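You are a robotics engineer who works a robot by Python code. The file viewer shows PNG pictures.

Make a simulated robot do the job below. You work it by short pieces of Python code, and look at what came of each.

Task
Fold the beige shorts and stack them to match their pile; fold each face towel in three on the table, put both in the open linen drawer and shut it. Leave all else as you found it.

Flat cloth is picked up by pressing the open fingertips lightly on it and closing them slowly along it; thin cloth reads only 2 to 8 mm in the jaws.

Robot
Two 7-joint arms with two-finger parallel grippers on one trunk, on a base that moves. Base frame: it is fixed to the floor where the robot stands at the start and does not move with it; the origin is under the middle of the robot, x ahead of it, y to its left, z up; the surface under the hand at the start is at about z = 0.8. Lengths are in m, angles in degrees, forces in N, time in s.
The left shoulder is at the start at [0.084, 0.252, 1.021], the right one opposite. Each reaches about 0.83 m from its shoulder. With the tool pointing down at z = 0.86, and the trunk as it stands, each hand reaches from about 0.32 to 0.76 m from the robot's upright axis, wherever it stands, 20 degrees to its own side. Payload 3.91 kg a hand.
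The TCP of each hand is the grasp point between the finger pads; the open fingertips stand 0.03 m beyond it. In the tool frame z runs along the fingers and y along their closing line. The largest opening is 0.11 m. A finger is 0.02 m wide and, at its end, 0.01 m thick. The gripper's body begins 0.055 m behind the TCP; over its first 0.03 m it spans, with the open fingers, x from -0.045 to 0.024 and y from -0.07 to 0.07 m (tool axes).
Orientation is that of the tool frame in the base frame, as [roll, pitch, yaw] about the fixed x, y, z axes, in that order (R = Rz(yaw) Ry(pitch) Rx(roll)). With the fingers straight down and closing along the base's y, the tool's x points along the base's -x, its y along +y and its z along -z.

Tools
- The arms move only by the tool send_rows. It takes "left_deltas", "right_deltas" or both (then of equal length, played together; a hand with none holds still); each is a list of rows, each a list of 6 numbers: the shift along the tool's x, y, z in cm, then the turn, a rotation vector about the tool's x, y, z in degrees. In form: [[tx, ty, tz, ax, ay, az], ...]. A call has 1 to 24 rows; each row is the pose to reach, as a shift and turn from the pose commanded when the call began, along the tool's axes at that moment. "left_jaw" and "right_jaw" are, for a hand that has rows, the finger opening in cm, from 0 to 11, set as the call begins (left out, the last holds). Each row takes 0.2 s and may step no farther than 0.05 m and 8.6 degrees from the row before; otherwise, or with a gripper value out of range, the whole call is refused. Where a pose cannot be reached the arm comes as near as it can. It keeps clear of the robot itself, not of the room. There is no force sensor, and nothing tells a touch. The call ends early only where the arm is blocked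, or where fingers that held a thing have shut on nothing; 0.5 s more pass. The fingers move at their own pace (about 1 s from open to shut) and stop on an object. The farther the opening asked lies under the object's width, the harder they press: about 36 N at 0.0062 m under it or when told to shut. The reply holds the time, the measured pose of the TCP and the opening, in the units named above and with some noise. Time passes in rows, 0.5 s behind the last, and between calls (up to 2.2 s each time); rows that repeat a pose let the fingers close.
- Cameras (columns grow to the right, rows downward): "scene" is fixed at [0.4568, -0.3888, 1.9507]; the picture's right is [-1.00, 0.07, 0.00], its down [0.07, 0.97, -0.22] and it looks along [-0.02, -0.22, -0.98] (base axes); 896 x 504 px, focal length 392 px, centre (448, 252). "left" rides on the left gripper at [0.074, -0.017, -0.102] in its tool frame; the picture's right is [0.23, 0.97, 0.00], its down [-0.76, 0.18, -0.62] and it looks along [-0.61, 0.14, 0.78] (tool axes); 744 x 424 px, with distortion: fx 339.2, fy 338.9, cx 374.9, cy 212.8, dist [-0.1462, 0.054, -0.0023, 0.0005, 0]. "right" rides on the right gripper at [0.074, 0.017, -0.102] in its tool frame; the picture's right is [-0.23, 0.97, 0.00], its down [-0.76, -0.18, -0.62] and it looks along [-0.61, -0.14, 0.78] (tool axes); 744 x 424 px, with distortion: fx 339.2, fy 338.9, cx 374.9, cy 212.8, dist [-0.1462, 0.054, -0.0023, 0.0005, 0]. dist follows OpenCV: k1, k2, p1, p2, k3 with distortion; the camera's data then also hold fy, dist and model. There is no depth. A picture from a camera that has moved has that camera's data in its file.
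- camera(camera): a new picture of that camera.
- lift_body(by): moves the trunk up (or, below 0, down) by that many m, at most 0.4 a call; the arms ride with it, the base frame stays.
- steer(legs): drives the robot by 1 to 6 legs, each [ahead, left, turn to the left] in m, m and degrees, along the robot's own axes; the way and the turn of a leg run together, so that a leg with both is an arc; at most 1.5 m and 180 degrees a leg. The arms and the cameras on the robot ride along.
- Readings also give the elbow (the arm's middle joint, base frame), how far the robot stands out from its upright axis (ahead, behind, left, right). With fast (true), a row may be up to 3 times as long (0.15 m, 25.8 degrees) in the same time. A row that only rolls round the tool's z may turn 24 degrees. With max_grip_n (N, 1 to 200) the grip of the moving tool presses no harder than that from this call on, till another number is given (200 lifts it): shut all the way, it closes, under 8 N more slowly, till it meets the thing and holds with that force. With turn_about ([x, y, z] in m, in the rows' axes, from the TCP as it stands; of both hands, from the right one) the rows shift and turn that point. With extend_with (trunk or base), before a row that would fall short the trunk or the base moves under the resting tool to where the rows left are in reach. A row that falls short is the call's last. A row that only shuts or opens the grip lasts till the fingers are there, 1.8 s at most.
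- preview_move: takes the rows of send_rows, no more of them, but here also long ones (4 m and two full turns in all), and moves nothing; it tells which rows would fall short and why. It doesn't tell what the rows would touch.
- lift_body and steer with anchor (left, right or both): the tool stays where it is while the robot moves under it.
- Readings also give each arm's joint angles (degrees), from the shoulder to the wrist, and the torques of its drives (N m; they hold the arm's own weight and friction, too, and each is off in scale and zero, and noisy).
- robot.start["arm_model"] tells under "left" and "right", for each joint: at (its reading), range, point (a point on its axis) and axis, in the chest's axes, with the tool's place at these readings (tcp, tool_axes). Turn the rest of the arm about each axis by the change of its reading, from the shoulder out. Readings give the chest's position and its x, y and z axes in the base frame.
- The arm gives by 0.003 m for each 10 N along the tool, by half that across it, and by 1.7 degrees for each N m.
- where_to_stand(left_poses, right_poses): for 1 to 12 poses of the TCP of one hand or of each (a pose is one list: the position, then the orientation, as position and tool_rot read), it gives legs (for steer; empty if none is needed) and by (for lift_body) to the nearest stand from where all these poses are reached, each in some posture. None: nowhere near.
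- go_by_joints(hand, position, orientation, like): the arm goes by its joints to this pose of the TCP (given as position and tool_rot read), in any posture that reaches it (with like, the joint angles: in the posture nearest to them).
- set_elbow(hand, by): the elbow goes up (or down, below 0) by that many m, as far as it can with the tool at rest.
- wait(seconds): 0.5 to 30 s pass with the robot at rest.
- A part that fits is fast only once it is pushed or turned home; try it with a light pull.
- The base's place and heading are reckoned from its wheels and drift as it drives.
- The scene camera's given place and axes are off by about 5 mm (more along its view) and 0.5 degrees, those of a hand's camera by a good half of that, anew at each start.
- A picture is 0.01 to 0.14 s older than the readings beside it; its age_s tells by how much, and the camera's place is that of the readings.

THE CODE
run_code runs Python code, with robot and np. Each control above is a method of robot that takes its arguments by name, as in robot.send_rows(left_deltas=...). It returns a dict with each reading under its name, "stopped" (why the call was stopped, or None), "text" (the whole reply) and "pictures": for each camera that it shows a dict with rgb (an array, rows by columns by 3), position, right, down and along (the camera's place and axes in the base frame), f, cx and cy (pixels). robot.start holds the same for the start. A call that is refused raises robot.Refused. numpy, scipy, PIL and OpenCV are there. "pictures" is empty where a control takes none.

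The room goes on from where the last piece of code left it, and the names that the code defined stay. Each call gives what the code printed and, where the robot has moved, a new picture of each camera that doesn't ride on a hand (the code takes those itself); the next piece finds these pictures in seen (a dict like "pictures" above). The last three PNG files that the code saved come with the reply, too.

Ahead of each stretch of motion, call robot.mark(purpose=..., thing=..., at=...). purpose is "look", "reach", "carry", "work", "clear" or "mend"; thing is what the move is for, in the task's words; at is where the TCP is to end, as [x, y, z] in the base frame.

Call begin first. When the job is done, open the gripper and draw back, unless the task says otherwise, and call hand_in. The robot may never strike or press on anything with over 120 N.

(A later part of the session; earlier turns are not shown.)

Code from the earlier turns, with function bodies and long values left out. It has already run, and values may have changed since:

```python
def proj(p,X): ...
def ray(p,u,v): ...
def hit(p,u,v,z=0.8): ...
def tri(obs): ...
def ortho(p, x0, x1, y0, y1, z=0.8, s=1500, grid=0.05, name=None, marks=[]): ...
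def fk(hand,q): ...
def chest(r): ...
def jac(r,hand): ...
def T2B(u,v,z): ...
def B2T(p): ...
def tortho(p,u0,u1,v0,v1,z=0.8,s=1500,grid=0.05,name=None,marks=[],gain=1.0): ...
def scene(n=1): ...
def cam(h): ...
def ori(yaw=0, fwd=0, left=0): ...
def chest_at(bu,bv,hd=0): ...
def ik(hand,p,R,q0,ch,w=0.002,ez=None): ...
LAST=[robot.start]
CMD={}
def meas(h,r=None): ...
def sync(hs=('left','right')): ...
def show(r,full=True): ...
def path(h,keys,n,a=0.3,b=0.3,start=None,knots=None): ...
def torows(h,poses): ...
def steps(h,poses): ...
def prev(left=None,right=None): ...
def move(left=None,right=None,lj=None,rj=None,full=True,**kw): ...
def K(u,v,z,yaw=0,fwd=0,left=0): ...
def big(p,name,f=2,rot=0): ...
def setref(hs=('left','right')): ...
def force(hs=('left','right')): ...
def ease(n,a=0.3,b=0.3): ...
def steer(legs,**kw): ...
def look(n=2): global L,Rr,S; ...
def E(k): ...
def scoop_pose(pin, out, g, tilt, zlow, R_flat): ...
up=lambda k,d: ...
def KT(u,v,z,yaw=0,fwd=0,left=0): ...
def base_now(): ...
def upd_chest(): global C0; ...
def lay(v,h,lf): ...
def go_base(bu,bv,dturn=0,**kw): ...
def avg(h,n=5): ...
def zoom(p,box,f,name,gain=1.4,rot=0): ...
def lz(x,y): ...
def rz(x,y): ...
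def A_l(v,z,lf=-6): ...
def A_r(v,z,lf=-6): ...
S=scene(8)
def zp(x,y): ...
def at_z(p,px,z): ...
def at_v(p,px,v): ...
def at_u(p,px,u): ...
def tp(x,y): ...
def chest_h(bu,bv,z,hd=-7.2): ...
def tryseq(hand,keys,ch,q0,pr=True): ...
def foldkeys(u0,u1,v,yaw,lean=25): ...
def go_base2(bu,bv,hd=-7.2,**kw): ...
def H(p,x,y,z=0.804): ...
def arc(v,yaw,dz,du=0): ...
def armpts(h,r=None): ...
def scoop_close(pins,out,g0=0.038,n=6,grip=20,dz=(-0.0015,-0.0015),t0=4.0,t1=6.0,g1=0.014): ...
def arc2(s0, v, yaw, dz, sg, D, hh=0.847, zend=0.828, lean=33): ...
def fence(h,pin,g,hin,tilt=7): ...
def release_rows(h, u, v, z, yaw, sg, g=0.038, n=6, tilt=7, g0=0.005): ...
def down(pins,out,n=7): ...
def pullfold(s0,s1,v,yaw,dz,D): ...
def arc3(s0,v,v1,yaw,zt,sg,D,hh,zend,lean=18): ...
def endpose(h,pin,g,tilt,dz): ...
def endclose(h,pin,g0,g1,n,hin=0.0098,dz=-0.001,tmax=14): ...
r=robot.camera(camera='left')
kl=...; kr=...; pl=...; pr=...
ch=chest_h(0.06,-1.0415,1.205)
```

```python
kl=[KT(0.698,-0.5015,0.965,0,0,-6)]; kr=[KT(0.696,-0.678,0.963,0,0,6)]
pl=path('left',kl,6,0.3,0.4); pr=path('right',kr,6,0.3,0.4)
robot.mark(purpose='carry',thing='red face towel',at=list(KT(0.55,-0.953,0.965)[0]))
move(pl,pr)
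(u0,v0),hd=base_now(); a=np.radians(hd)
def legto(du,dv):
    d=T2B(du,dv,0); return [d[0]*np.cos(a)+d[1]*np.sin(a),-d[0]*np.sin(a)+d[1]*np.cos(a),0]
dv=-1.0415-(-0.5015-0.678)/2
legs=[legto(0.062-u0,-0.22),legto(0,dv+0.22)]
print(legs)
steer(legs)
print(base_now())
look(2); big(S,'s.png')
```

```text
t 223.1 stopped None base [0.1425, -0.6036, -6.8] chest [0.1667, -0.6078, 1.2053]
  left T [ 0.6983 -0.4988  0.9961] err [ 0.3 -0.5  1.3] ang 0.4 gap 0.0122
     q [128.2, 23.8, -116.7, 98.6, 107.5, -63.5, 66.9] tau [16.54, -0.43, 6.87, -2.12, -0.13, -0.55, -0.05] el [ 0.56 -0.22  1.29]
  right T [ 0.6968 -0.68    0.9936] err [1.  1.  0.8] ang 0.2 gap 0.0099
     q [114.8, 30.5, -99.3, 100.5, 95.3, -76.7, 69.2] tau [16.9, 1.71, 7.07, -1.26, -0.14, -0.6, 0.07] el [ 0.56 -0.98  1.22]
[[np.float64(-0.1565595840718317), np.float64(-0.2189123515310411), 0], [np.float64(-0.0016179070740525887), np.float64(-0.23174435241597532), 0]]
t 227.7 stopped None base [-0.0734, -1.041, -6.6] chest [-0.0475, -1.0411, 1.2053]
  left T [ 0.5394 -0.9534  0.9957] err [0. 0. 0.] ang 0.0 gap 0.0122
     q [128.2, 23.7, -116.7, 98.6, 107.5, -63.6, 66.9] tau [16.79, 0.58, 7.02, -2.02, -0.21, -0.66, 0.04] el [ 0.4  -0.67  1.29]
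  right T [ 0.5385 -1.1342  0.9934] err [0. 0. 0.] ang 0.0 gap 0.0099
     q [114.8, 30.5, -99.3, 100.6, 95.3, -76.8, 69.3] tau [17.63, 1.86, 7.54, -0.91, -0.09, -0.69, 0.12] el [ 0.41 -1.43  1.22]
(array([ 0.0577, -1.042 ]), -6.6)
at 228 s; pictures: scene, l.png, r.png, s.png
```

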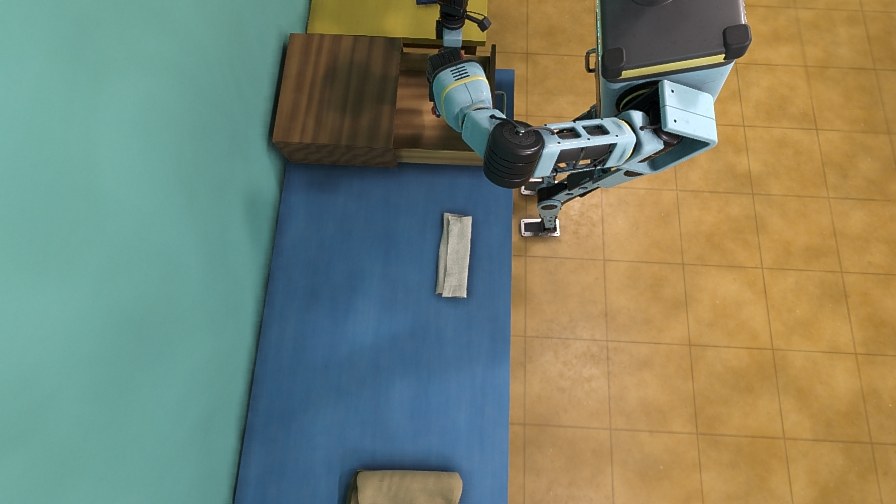

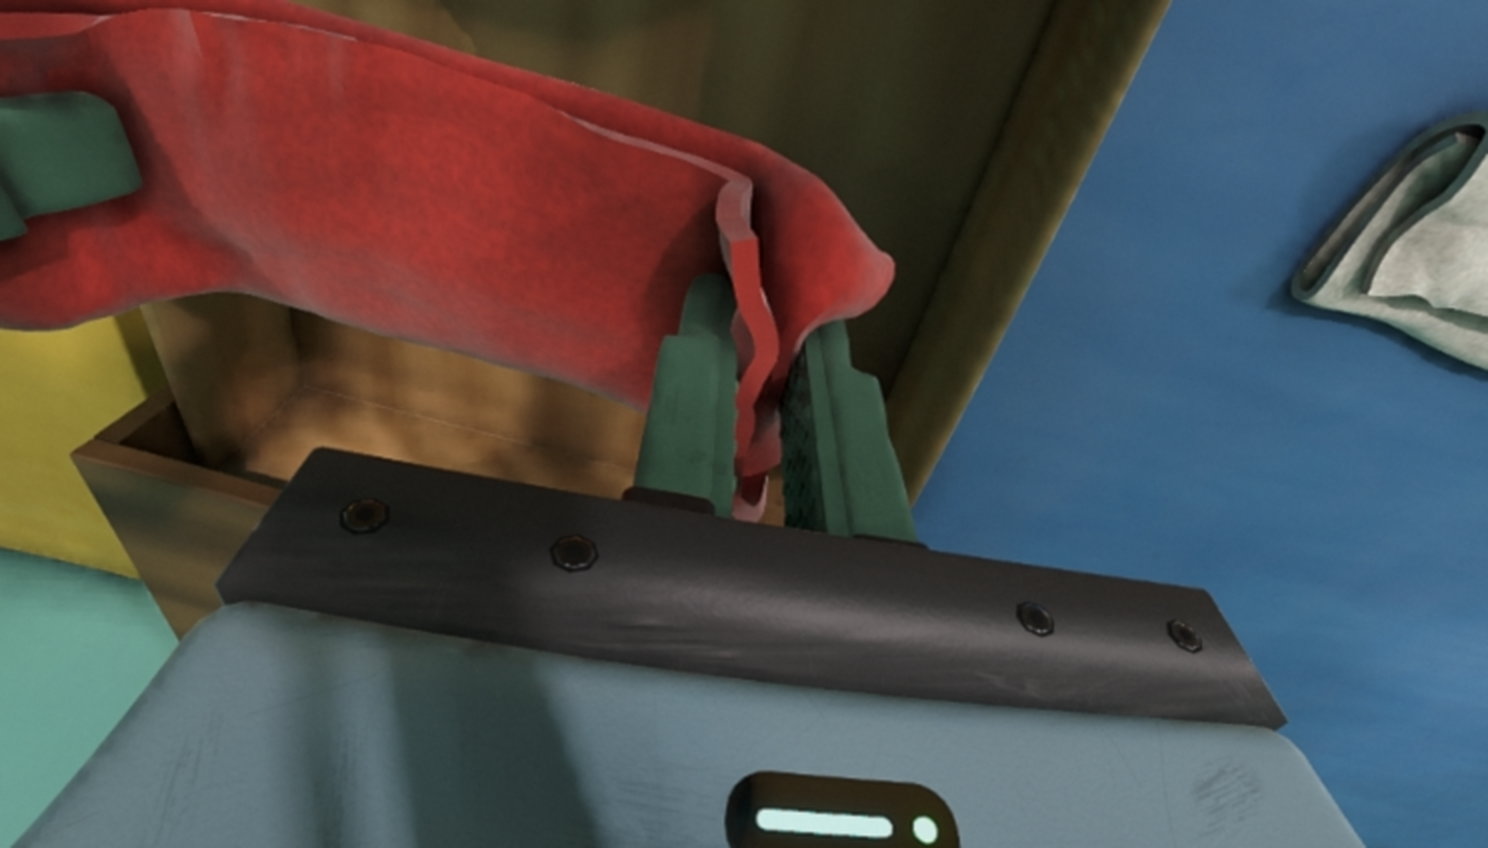

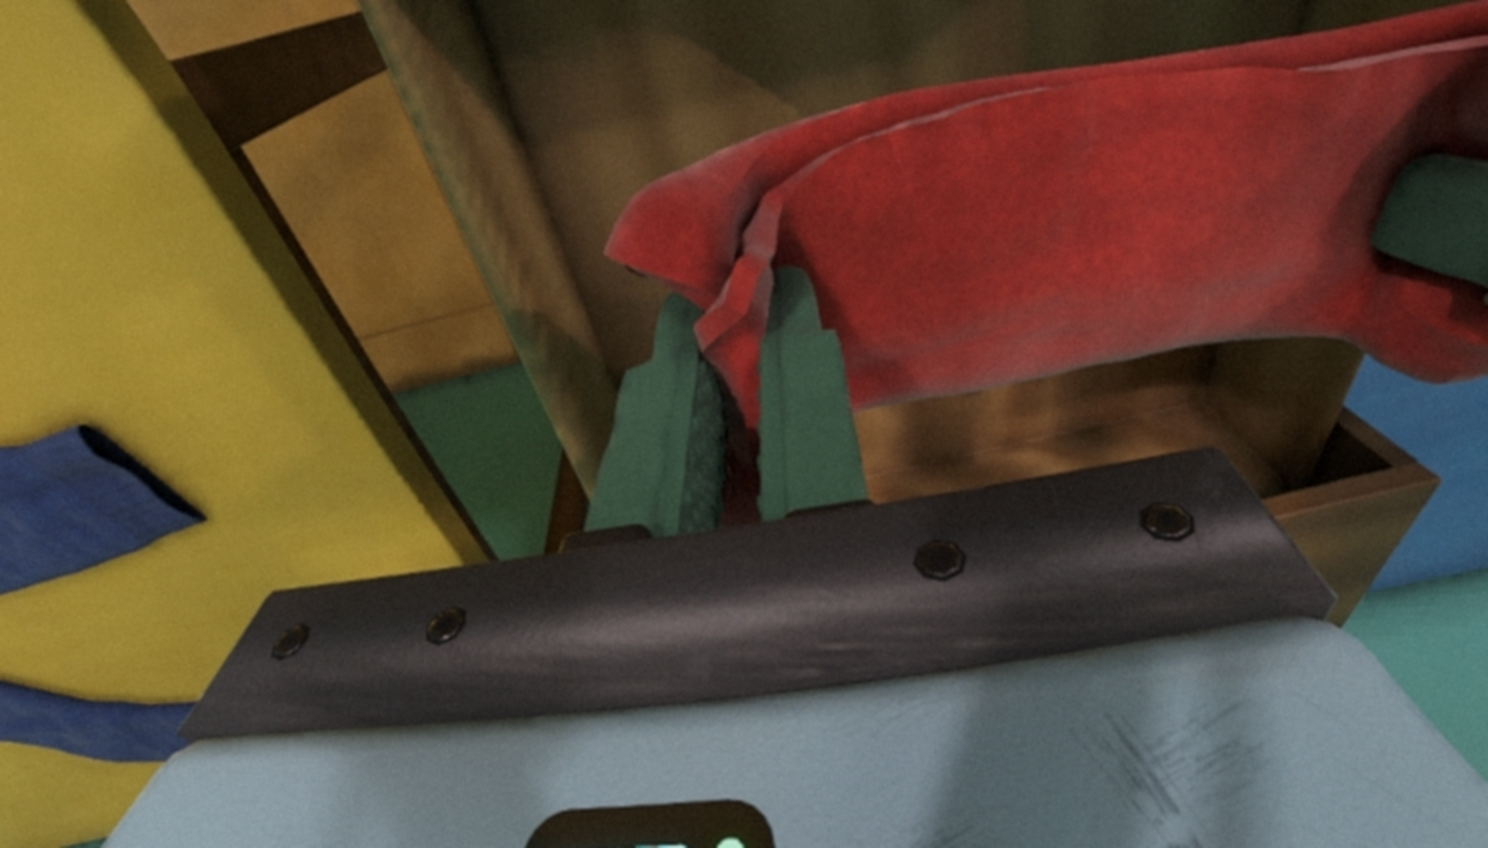

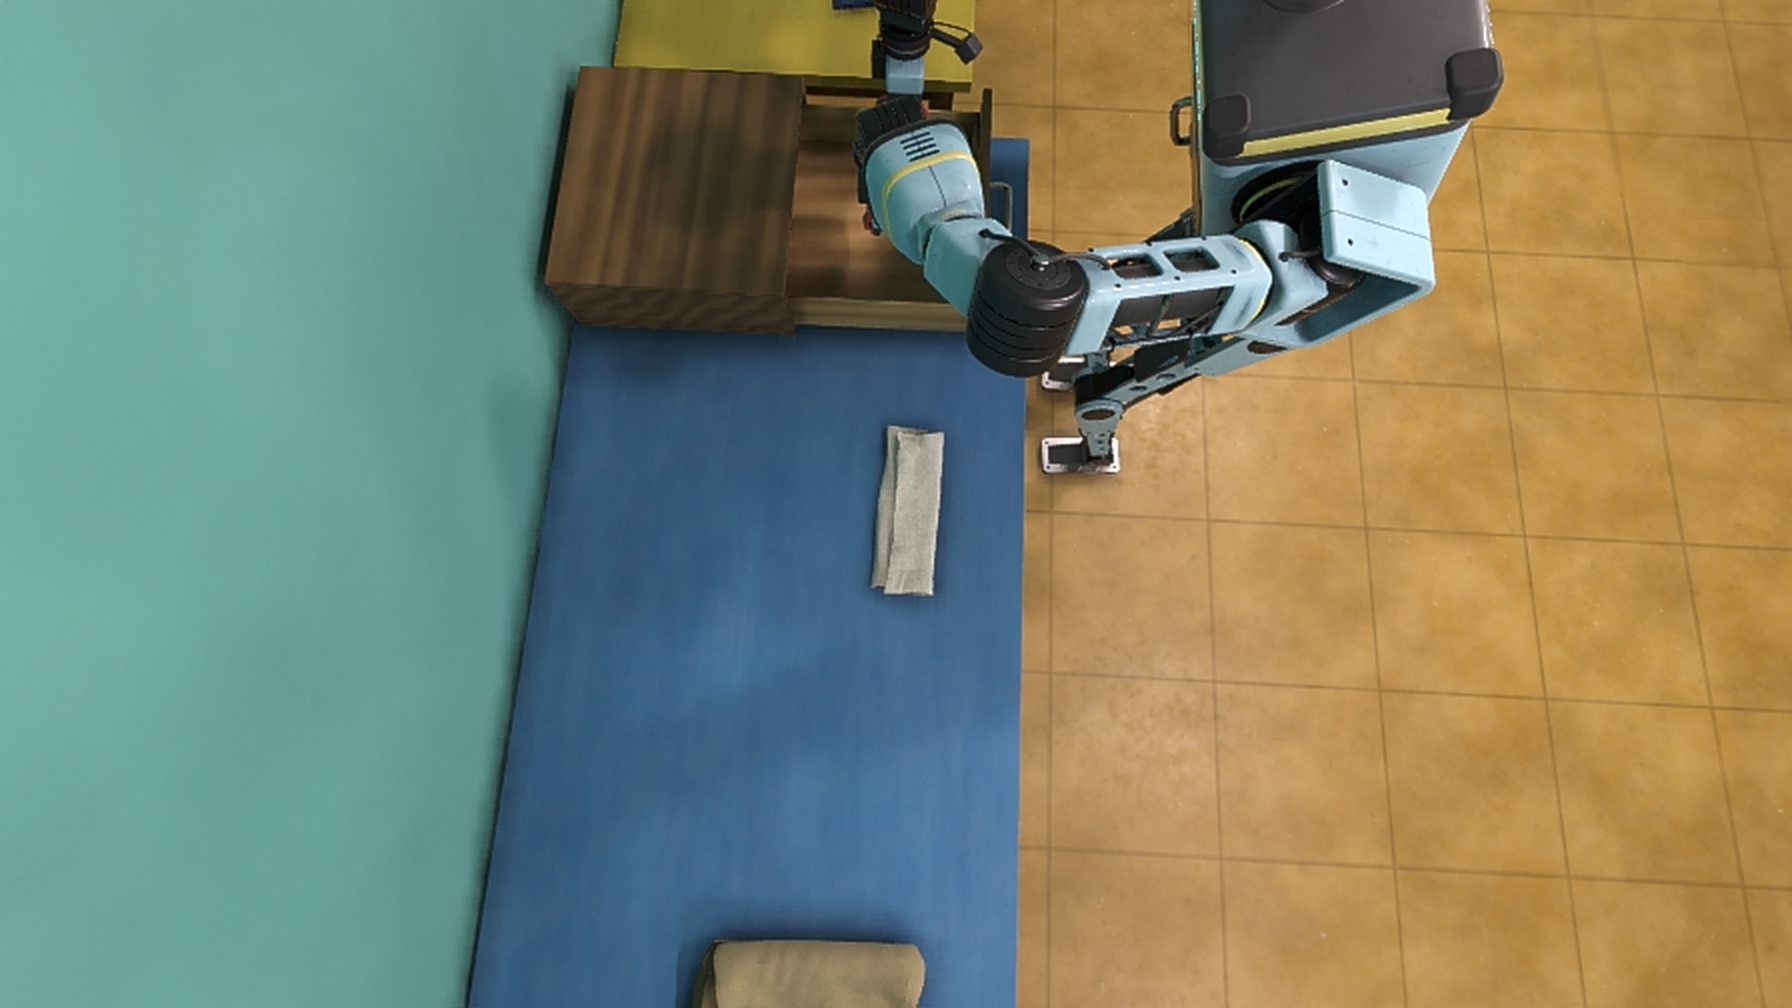

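```python
L=avg('left'); Rr=avg('right')
from PIL import Image
def gam(p,name,g=0.6):
    a=(np.clip(p['rgb']/255.,0,1)**g*255).astype(np.uint8)
    Image.fromarray(a).resize((a.shape[1]*2,a.shape[0]*2),Image.LANCZOS).save(name)
gam(L,'l.png'); gam(Rr,'r.png')
```

```text
at 228 s; pictures: l.png, r.png
```

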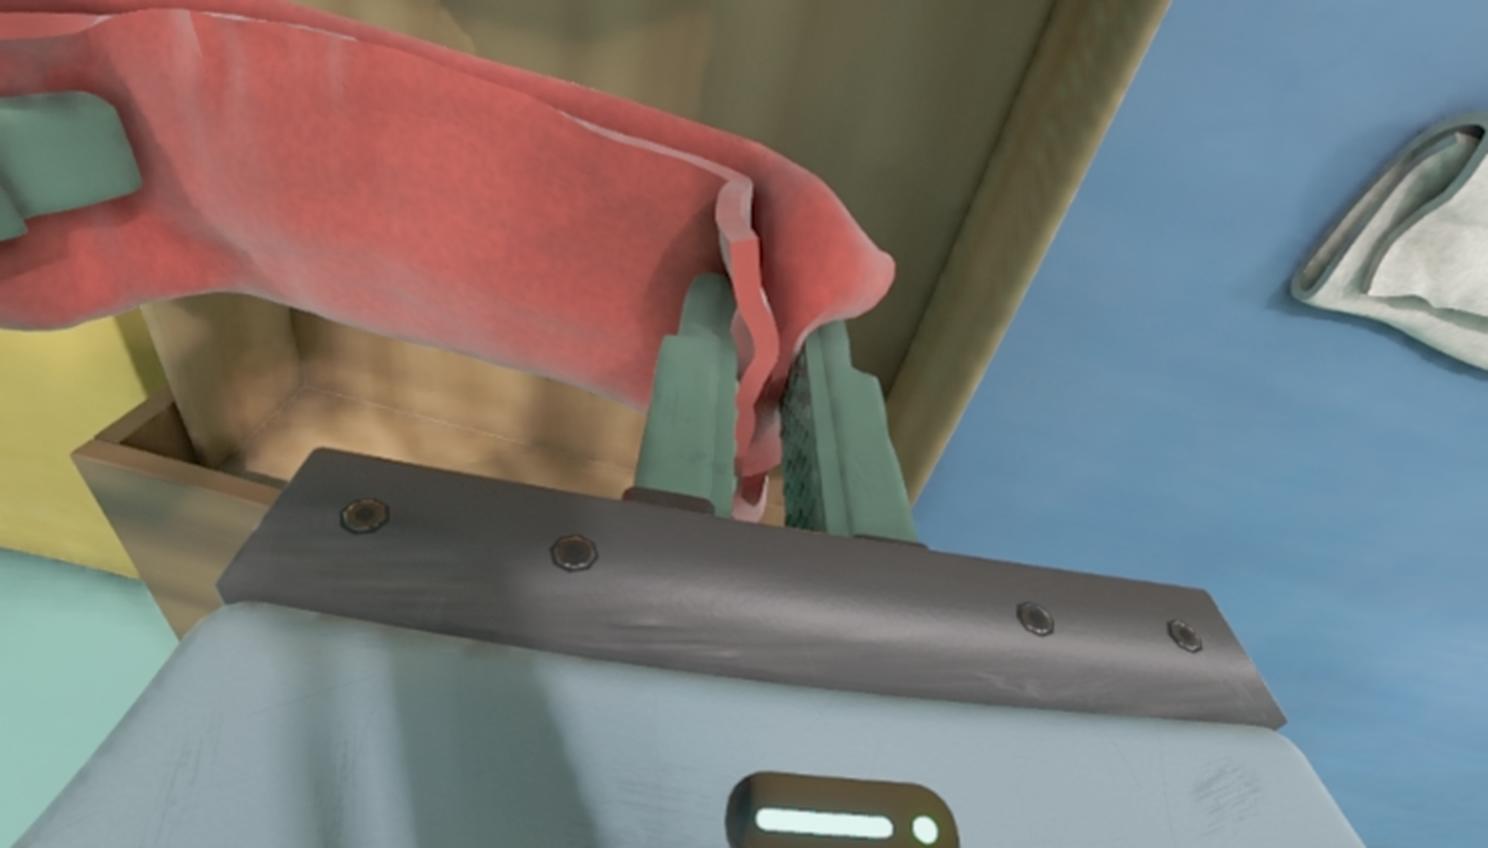

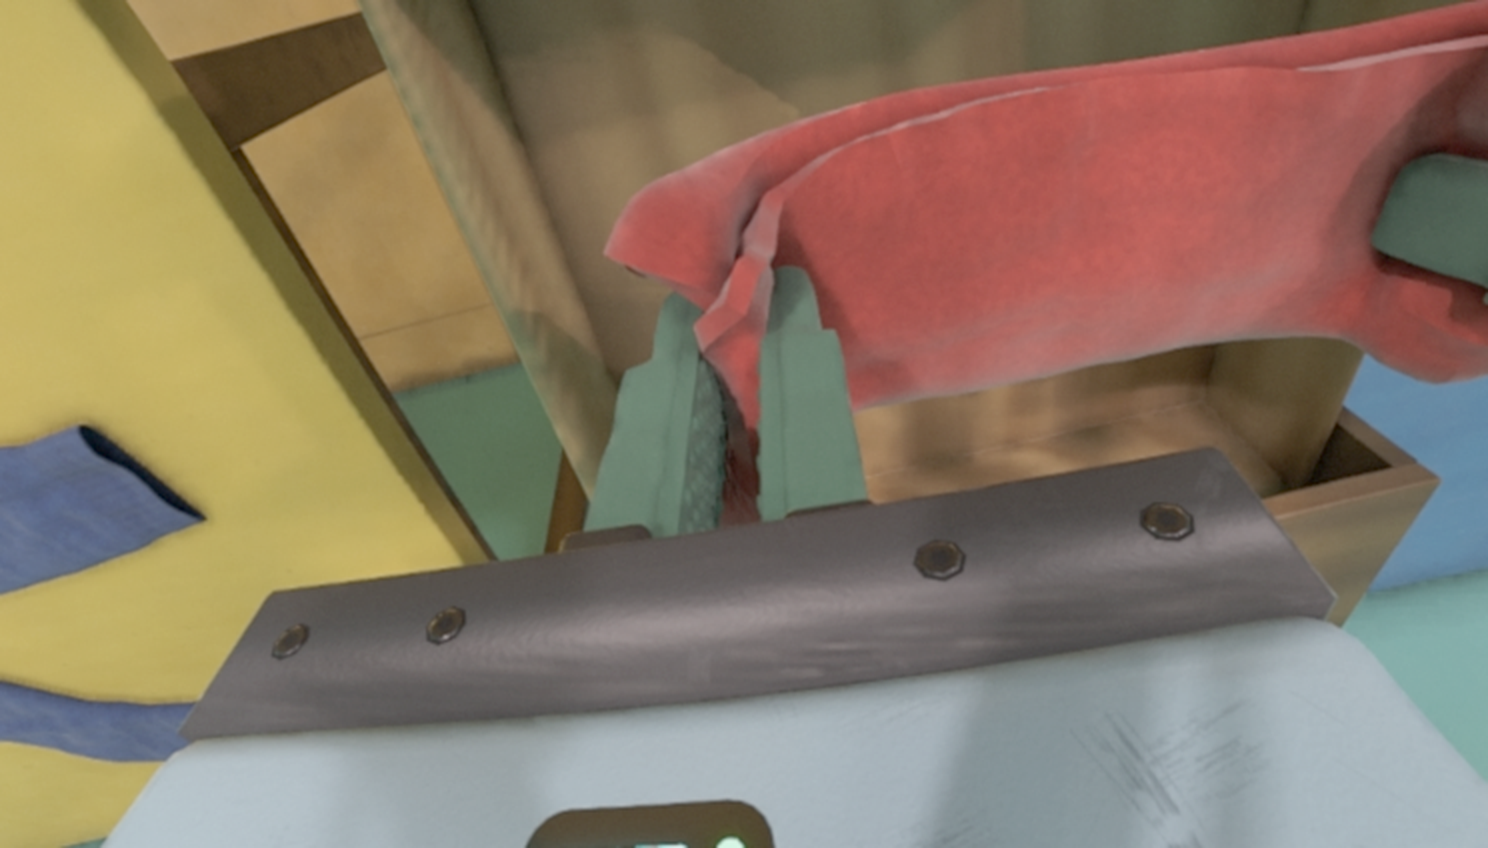

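```python
def plane(p,a,b):
    da=B2T(ray(p,a[0]/2,a[1]/2)); db=B2T(ray(p,b[0]/2,b[1]/2)); n=np.cross(da,db); n/=np.linalg.norm(n)
    return n,n@B2T(p['position'])
def line2(pa,a1,a2,pb,b1,b2,us=(0.55,0.65,0.72)):
    n1,d1=plane(pa,a1,a2); n2,d2=plane(pb,b1,b2)
    for u in us:
        s=np.linalg.solve([n1[1:],n2[1:]],[d1-n1[0]*u,d2-n2[0]*u]); print('  u',u,'v,z',s.round(4))
print('left floor'); line2(L,(1058,0),(890,395),Rr,(1310,0),(1210,395))
print('right floor'); line2(Rr,(470,0),(610,372),L,(293,312),(303,385))
print('left top'); line2(L,(1170,0),(915,505),Rr,(1365,355),(1310,480))
print('right top'); line2(Rr,(358,0),(592,497),L,(140,310),(205,465))
for z in [0.92,0.934,0.95]:
    print(z,H(L,75,455,z),H(Rr,1438,480,z))
for z in [0.81,0.82,0.83]:
    print(z,H(L,303,385,z),H(Rr,1208,398,z),H(L,1058,0,z),H(L,890,395,z),H(Rr,470,0,z),H(Rr,610,372,z))
print('white',H(L,1293,292,0.806),H(L,1480,113,0.806))
```

```text
left floor
  u 0.55 v,z [-0.8776  0.8168]
  u 0.65 v,z [-0.8762  0.8133]
  u 0.72 v,z [-0.8752  0.8108]
right floor
  u 0.55 v,z [-1.2124  0.7827]
  u 0.65 v,z [-1.2128  0.7905]
  u 0.72 v,z [-1.2131  0.796 ]
left top
  u 0.55 v,z [-0.8711  0.892 ]
  u 0.65 v,z [-0.8687  0.8888]
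  u 0.72 v,z [-0.867   0.8865]
right top
  u 0.55 v,z [-1.212   0.8903]
  u 0.65 v,z [-1.2159  0.884 ]
  u 0.72 v,z [-1.2186  0.8796]
0.92 [ 0.7171 -1.2383  0.92  ] [ 0.7302 -0.8381  0.92  ]
0.934 [ 0.6975 -1.2166  0.934 ] [ 0.7092 -0.8611  0.934 ]
0.95 [ 0.6751 -1.1917  0.95  ] [ 0.6851 -0.8874  0.95  ]
0.81 [ 0.7425 -1.2036  0.81  ] [ 0.7488 -0.8758  0.81  ] [ 0.4621 -0.876   0.81  ] [ 0.6467 -0.8752  0.81  ] [ 0.4631 -1.2032  0.81  ] [ 0.6309 -1.2073  0.81  ]
0.82 [ 0.7329 -1.1952  0.82  ] [ 0.7389 -0.8847  0.82  ] [ 0.4622 -0.8789  0.82  ] [ 0.6404 -0.8782  0.82  ] [ 0.4631 -1.2007  0.82  ] [ 0.6251 -1.2046  0.82  ]
0.83 [ 0.7234 -1.1868  0.83  ] [ 0.729  -0.8935  0.83  ] [ 0.4624 -0.8818  0.83  ] [ 0.6342 -0.8811  0.83  ] [ 0.4632 -1.1981  0.83  ] [ 0.6193 -1.2019  0.83  ]
white [ 0.5373 -0.715   0.806 ] [ 0.4549 -0.7015  0.806 ]
at 228 s; pictures: none, as the robot has not moved
```

```python
VC=-1.040
kl=[KT(0.595,VC+0.0885,0.925,0,0,-3),KT(0.620,VC+0.0885,0.875,0,0,0),KT(0.621,VC+0.0885,0.846,0,0,0)]
kr=[KT(0.594,VC-0.0885,0.923,0,0,3),KT(0.619,VC-0.0885,0.873,0,0,0),KT(0.620,VC-0.0885,0.844,0,0,0)]
pl=path('left',kl,11,0.3,0.4); pr=path('right',kr,11,0.3,0.4)
if prev(pl,pr):
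    robot.mark(purpose='carry',thing='red face towel',at=list(pl[-1][0]))
    move(pl,pr); setref()
    L=cam('left'); Rr=cam('right'); gam(L,'l.png'); gam(Rr,'r.png')
```

```text
left max step [0.022 1.143]
right max step [0.022 1.142]
every row is in reach
t 230.3 stopped None base [-0.0734, -1.0405, -6.6] chest [-0.0474, -1.0397, 1.2051]
  left T [ 0.621  -0.9513  0.8758] err [ 0.1  0.2 -0.2] ang 0.2 gap 0.0119
     q [111.9, 11.1, -119.7, 68.8, 103.7, -63.6, 53.5] tau [20.27, 0.37, 5.55, -1.8, -0.46, -0.66, 0.08] el [ 0.43 -0.74  1.2 ]
  right T [ 0.62   -1.1271  0.8746] err [0.2 1.4 0.6] ang 0.5 gap 0.0099
     q [103.6, 16.5, -104.4, 70.7, 90.1, -72.6, 55.5] tau [19.62, 2.27, 6.07, -0.87, -0.29, -0.76, 0.14] el [ 0.43 -1.35  1.16]
at 230 s; pictures: scene, l.png, r.png
```

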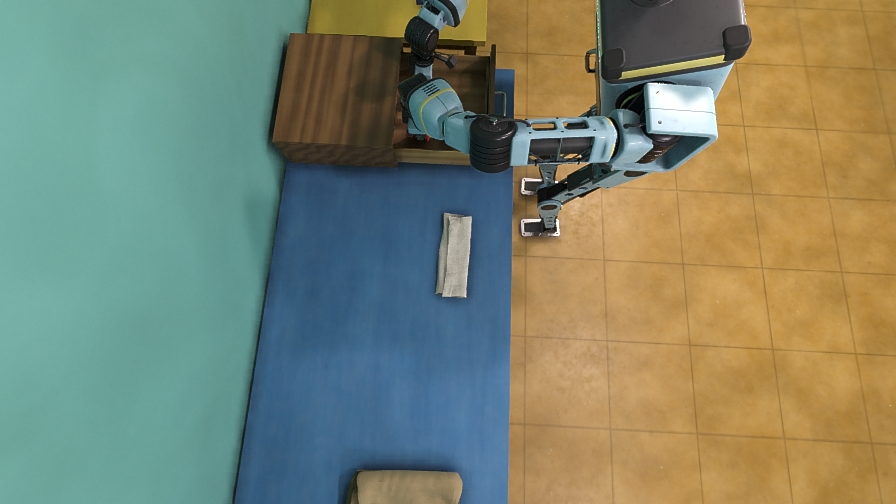

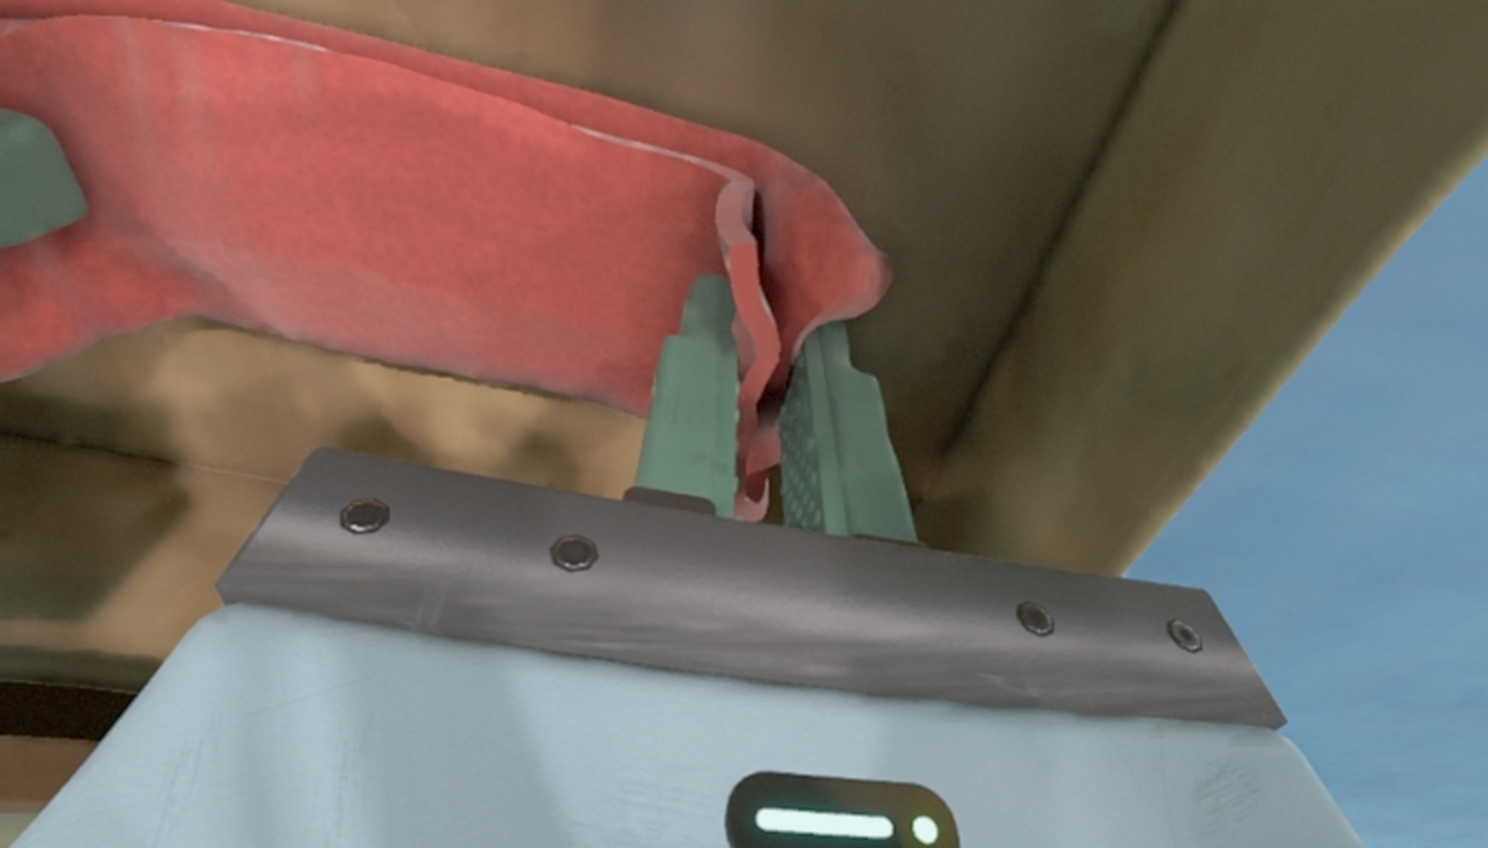

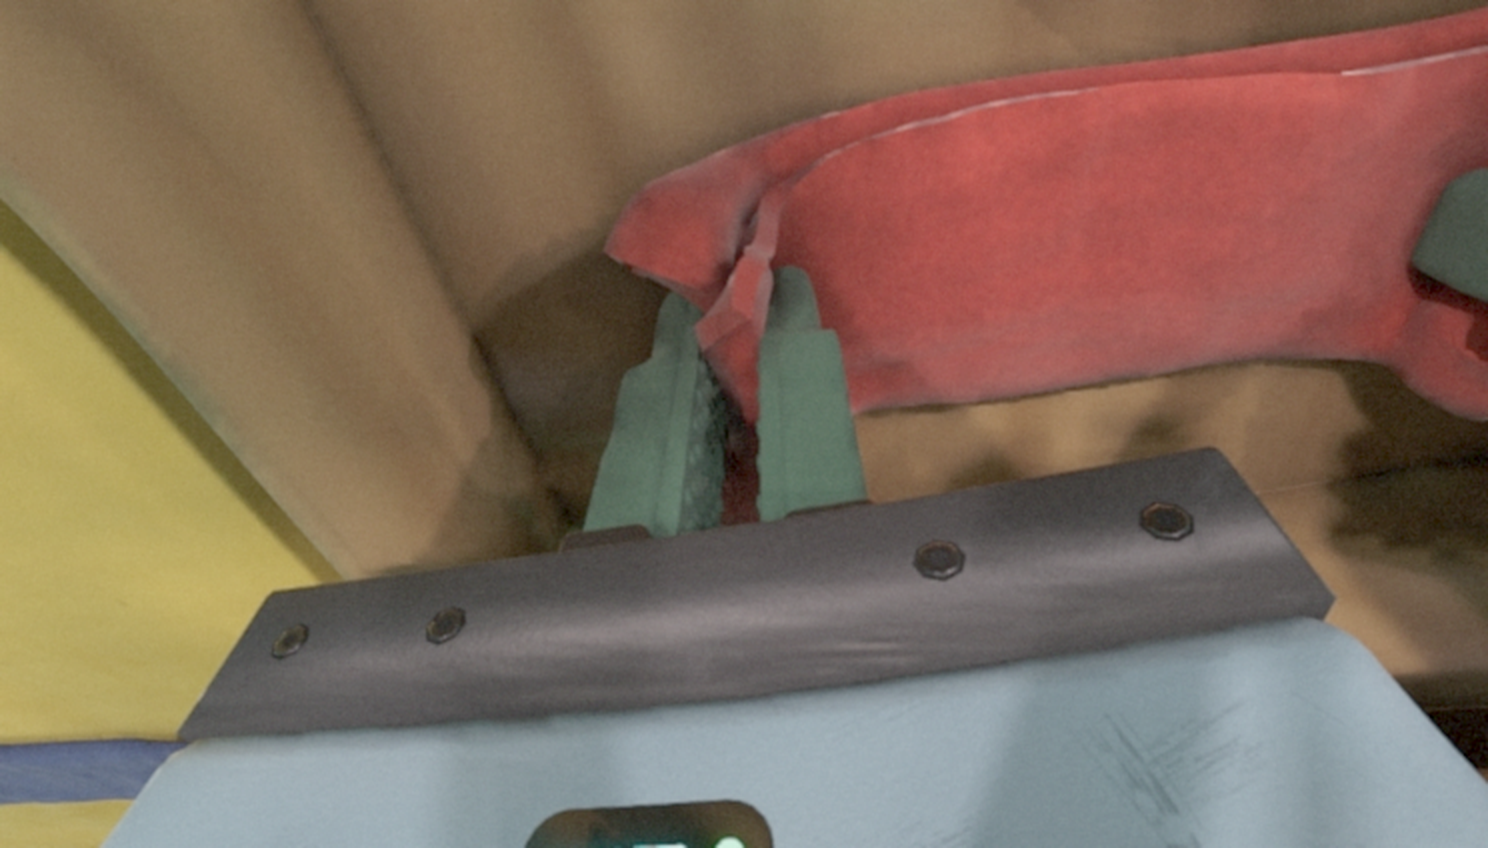

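```python
for z in [0.81,0.82,0.83]:
    print(z,'back L',H(L,0,435,z),H(L,290,482,z),'back R',H(Rr,1265,492,z),H(Rr,1488,458,z))
    print('    sideL',H(L,1172,0,z),H(L,950,450,z),'sideR',H(Rr,305,0,z),H(Rr,535,460,z))
for z in [0.88,0.89,0.90,0.91]:
    print(z,'topL',H(L,1488,152,z),H(L,1125,572,z),'topR',H(Rr,0,198,z),H(Rr,340,575,z))
```

```text
0.81 back L [ 0.7459 -1.1997  0.81  ] [ 0.7433 -1.0963  0.81  ] back R [ 0.7512 -0.9608  0.81  ] [ 0.7544 -0.8802  0.81  ]
    sideL [ 0.5381 -0.8746  0.81  ] [ 0.6731 -0.872   0.81  ] sideR [ 0.5339 -1.209   0.81  ] [ 0.6721 -1.2131  0.81  ]
0.82 back L [ 0.7341 -1.1859  0.82  ] [ 0.7317 -1.0888  0.82  ] back R [ 0.7389 -0.9698  0.82  ] [ 0.7419 -0.894   0.82  ]
    sideL [ 0.5387 -0.8802  0.82  ] [ 0.6657 -0.8778  0.82  ] sideR [ 0.5346 -1.2032  0.82  ] [ 0.6645 -1.207   0.82  ]
0.83 back L [ 0.7223 -1.1722  0.83  ] [ 0.72   -1.0812  0.83  ] back R [ 0.7267 -0.9787  0.83  ] [ 0.7295 -0.9078  0.83  ]
    sideL [ 0.5393 -0.8858  0.83  ] [ 0.6582 -0.8835  0.83  ] sideR [ 0.5353 -1.1973  0.83  ] [ 0.657  -1.2009  0.83  ]
0.88 topL [ 0.5476 -0.8553  0.88  ] [ 0.6468 -0.8545  0.88  ] topR [ 0.5498 -1.2312  0.88  ] [ 0.642 -1.233  0.88 ]
0.89 topL [ 0.5476 -0.8668  0.89  ] [ 0.6367 -0.8661  0.89  ] topR [ 0.5494 -1.2188  0.89  ] [ 0.6321 -1.2204  0.89  ]
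0.9 topL [ 0.5476 -0.8784  0.9   ] [ 0.6267 -0.8778  0.9   ] topR [ 0.549  -1.2065  0.9   ] [ 0.6223 -1.2079  0.9   ]
0.91 topL [ 0.5476 -0.89    0.91  ] [ 0.6166 -0.8894  0.91  ] topR [ 0.5486 -1.1941  0.91  ] [ 0.6124 -1.1954  0.91  ]
at 230 s; pictures: none, as the robot has not moved
```

```python
pl=path('left',[KT(0.621,VC+0.089,0.834)],3,0.3,0.5); pr=path('right',[KT(0.620,VC-0.089,0.832)],3,0.3,0.5)
robot.mark(purpose='carry',thing='red face towel',at=list(pl[-1][0]))
move(pl,pr,full=False); force()
def endrel(h,u,v,z,g0,g1,n):
    sg=1 if h=='left' else -1
    return [KT(u,v+sg*(g1-g0)/2*s,z) for s in np.minimum(1,np.arange(1,n+1)/(n-1))]
f=force()
if max(abs(f['left'][2]),abs(f['right'][2]))<15:
    pl=endrel('left',0.621,VC+0.089,0.834,0.012,0.043,6); pr=endrel('right',0.620,VC-0.089,0.832,0.010,0.043,6)
    robot.mark(purpose='clear',thing='red face towel',at=list(pl[-1][0]))
    move(pl,pr,lj=4.3,rj=4.3,max_grip_n=25,full=False); force()
L=cam('left'); Rr=cam('right'); gam(L,'l.png'); gam(Rr,'r.png')
```

```text
t 231.2 stopped None base [-0.0734, -1.0405, -6.6] chest [-0.0477, -1.0397, 1.205]
  left T [ 0.6202 -0.9511  0.8642] err [-0.8  0.   0.2] ang 0.2 gap 0.0119
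  right T [ 0.6203 -1.1272  0.8641] err [0.5 1.7 2.1] ang 0.4 gap 0.0099
force on tool {'left': array([-0.1,  0.4,  1.9]), 'right': array([-0.6, -1.4,  3.2])}
force on tool {'left': array([-0.1,  0.4,  1.9]), 'right': array([-0.6, -1.4,  3.2])}
t 232.6 stopped None base [-0.0734, -1.0405, -6.6] chest [-0.0475, -1.0397, 1.2049]
  left T [ 0.6208 -0.9342  0.8645] err [-0.1  1.4  0.5] ang 0.3 gap 0.0428
  right T [ 0.62   -1.1447  0.8627] err [0.1 0.8 0.7] ang 0.2 gap 0.0432
force on tool {'left': array([0.7, 1.9, 0.2]), 'right': array([-0.7, -2.2,  1.8])}
at 233 s; pictures: scene, l.png, r.png
```

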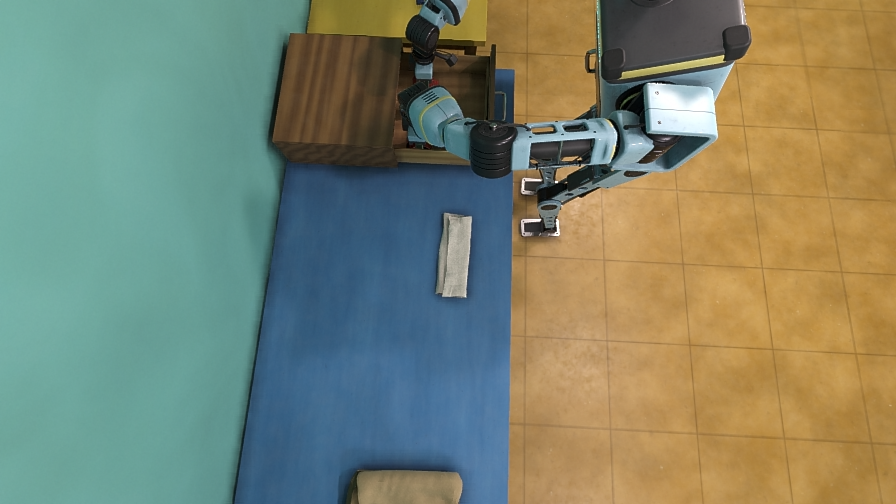

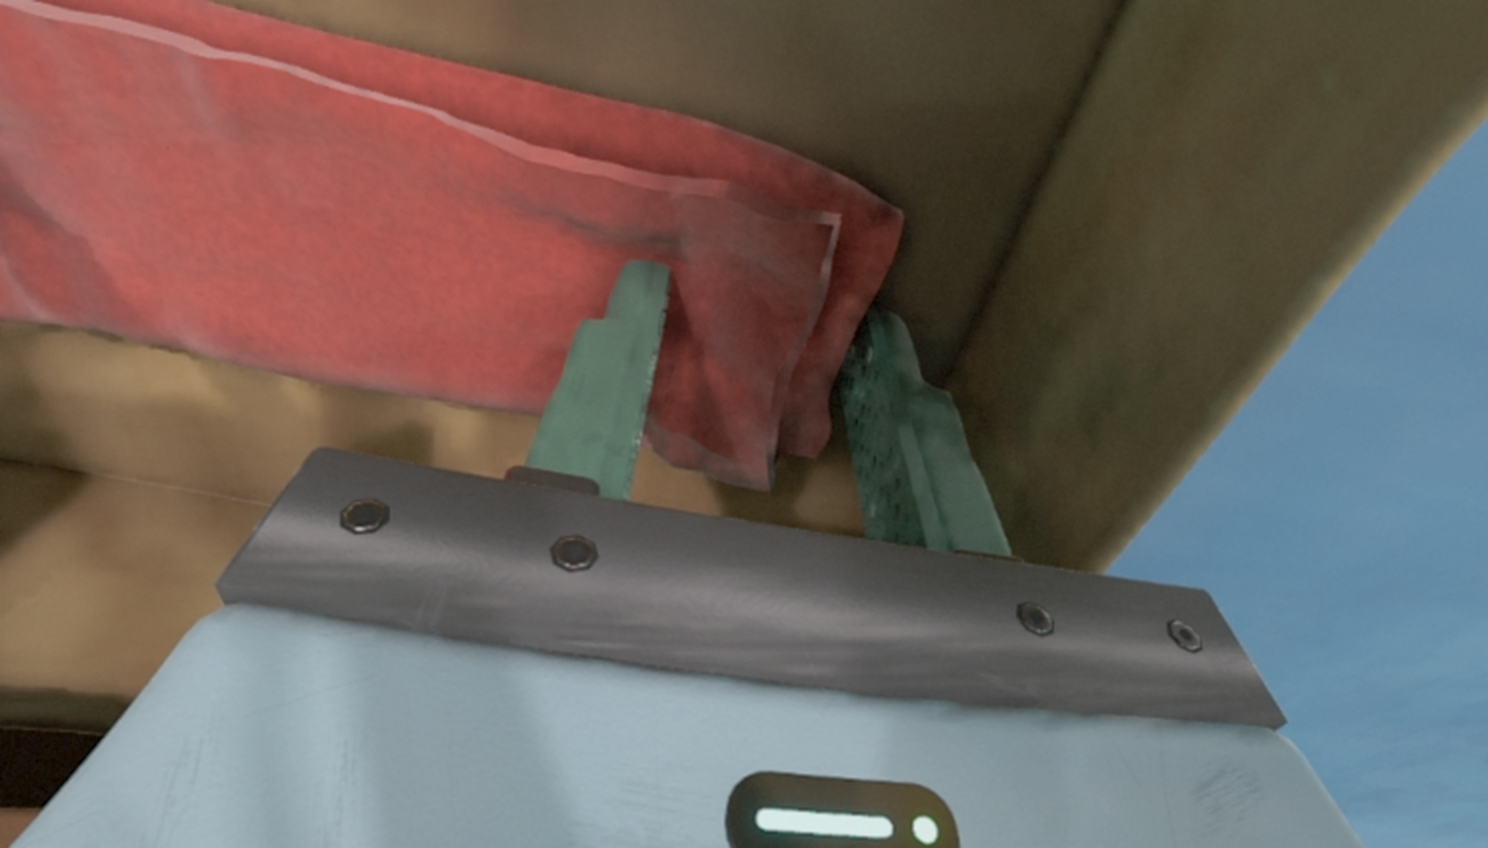

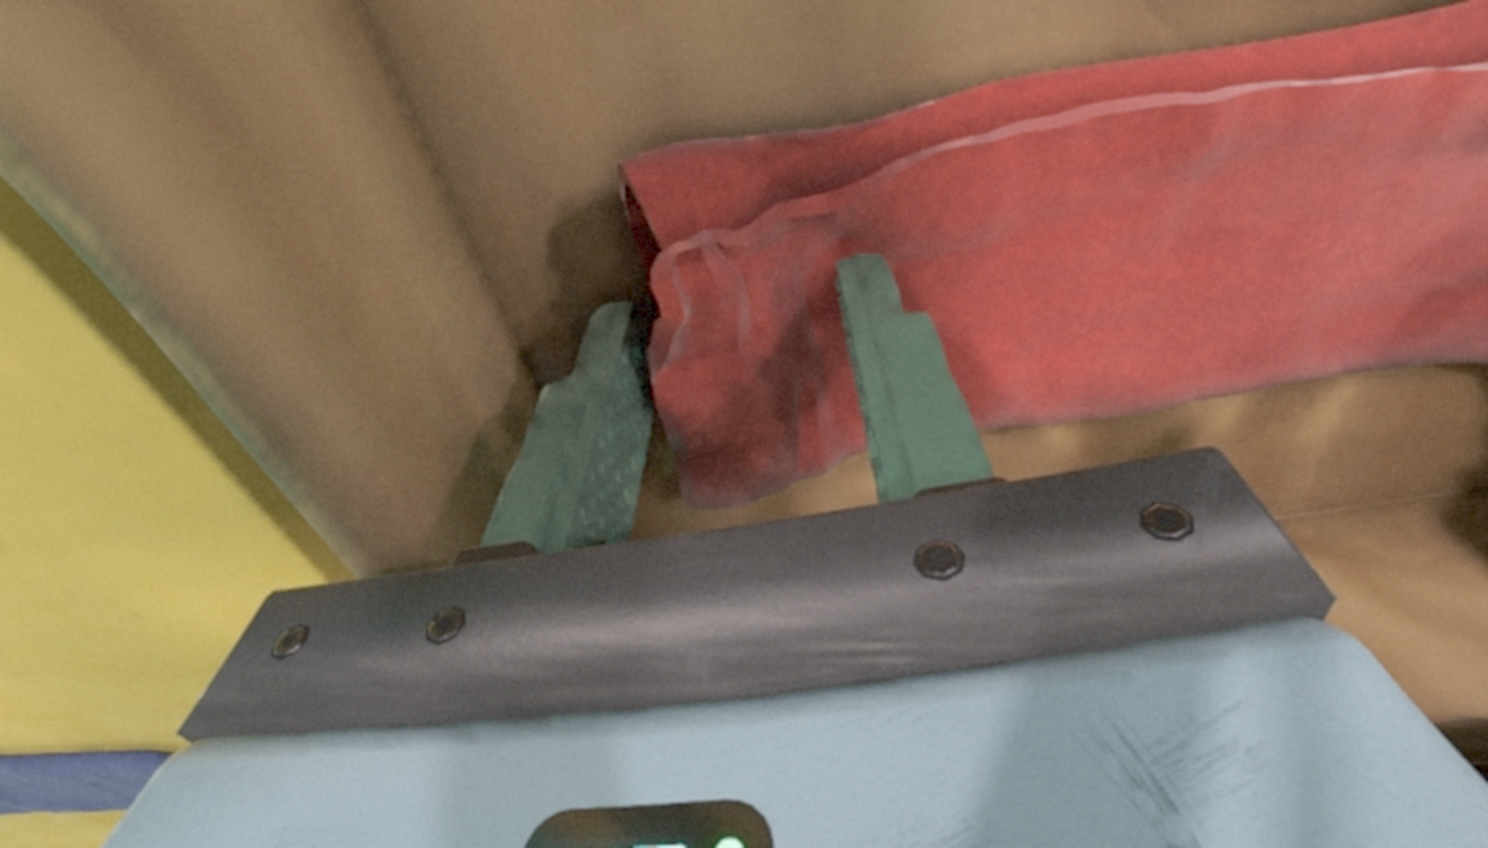

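```python
kl=[KT(0.621,VC+0.1045,0.86),KT(0.60,VC+0.1045,0.915),KT(0.51,VC+0.105,0.955,0,0,-4)]
kr=[KT(0.620,VC-0.1055,0.858),KT(0.60,VC-0.1055,0.913),KT(0.51,VC-0.105,0.953,0,0,4)]
pl=path('left',kl,10,0.5,0.3); pr=path('right',kr,10,0.5,0.3)
if prev(pl,pr):
    robot.mark(purpose='clear',thing='red face towel',at=list(pl[-1][0]))
    move(pl,pr)
    L=cam('left'); Rr=cam('right'); gam(L,'l.png',0.75); gam(Rr,'r.png',0.75)
```

```text
left max step [0.03  1.229]
right max step [0.029 1.226]
every row is in reach
t 236.3 stopped None base [-0.0734, -1.0405, -6.6] chest [-0.0471, -1.0397, 1.2046]
  left T [ 0.5097 -0.9314  0.9846] err [-0.2  1.6 -0.3] ang 0.1 gap 0.0428
     q [130.1, 26.6, -119.4, 106.6, 104.2, -62.7, 71.5] tau [15.95, -1.52, 7.63, -1.26, 0.07, -0.16, 0.0] el [ 0.39 -0.66  1.29]
  right T [ 0.5101 -1.1463  0.9832] err [0.2 0.8 0.3] ang 0.4 gap 0.0428
     q [115.3, 32.9, -101.0, 107.5, 93.1, -77.4, 74.5] tau [16.39, 0.58, 8.21, -0.62, 0.2, -0.07, 0.08] el [ 0.4  -1.44  1.22]
at 236 s; pictures: scene, l.png, r.png
```

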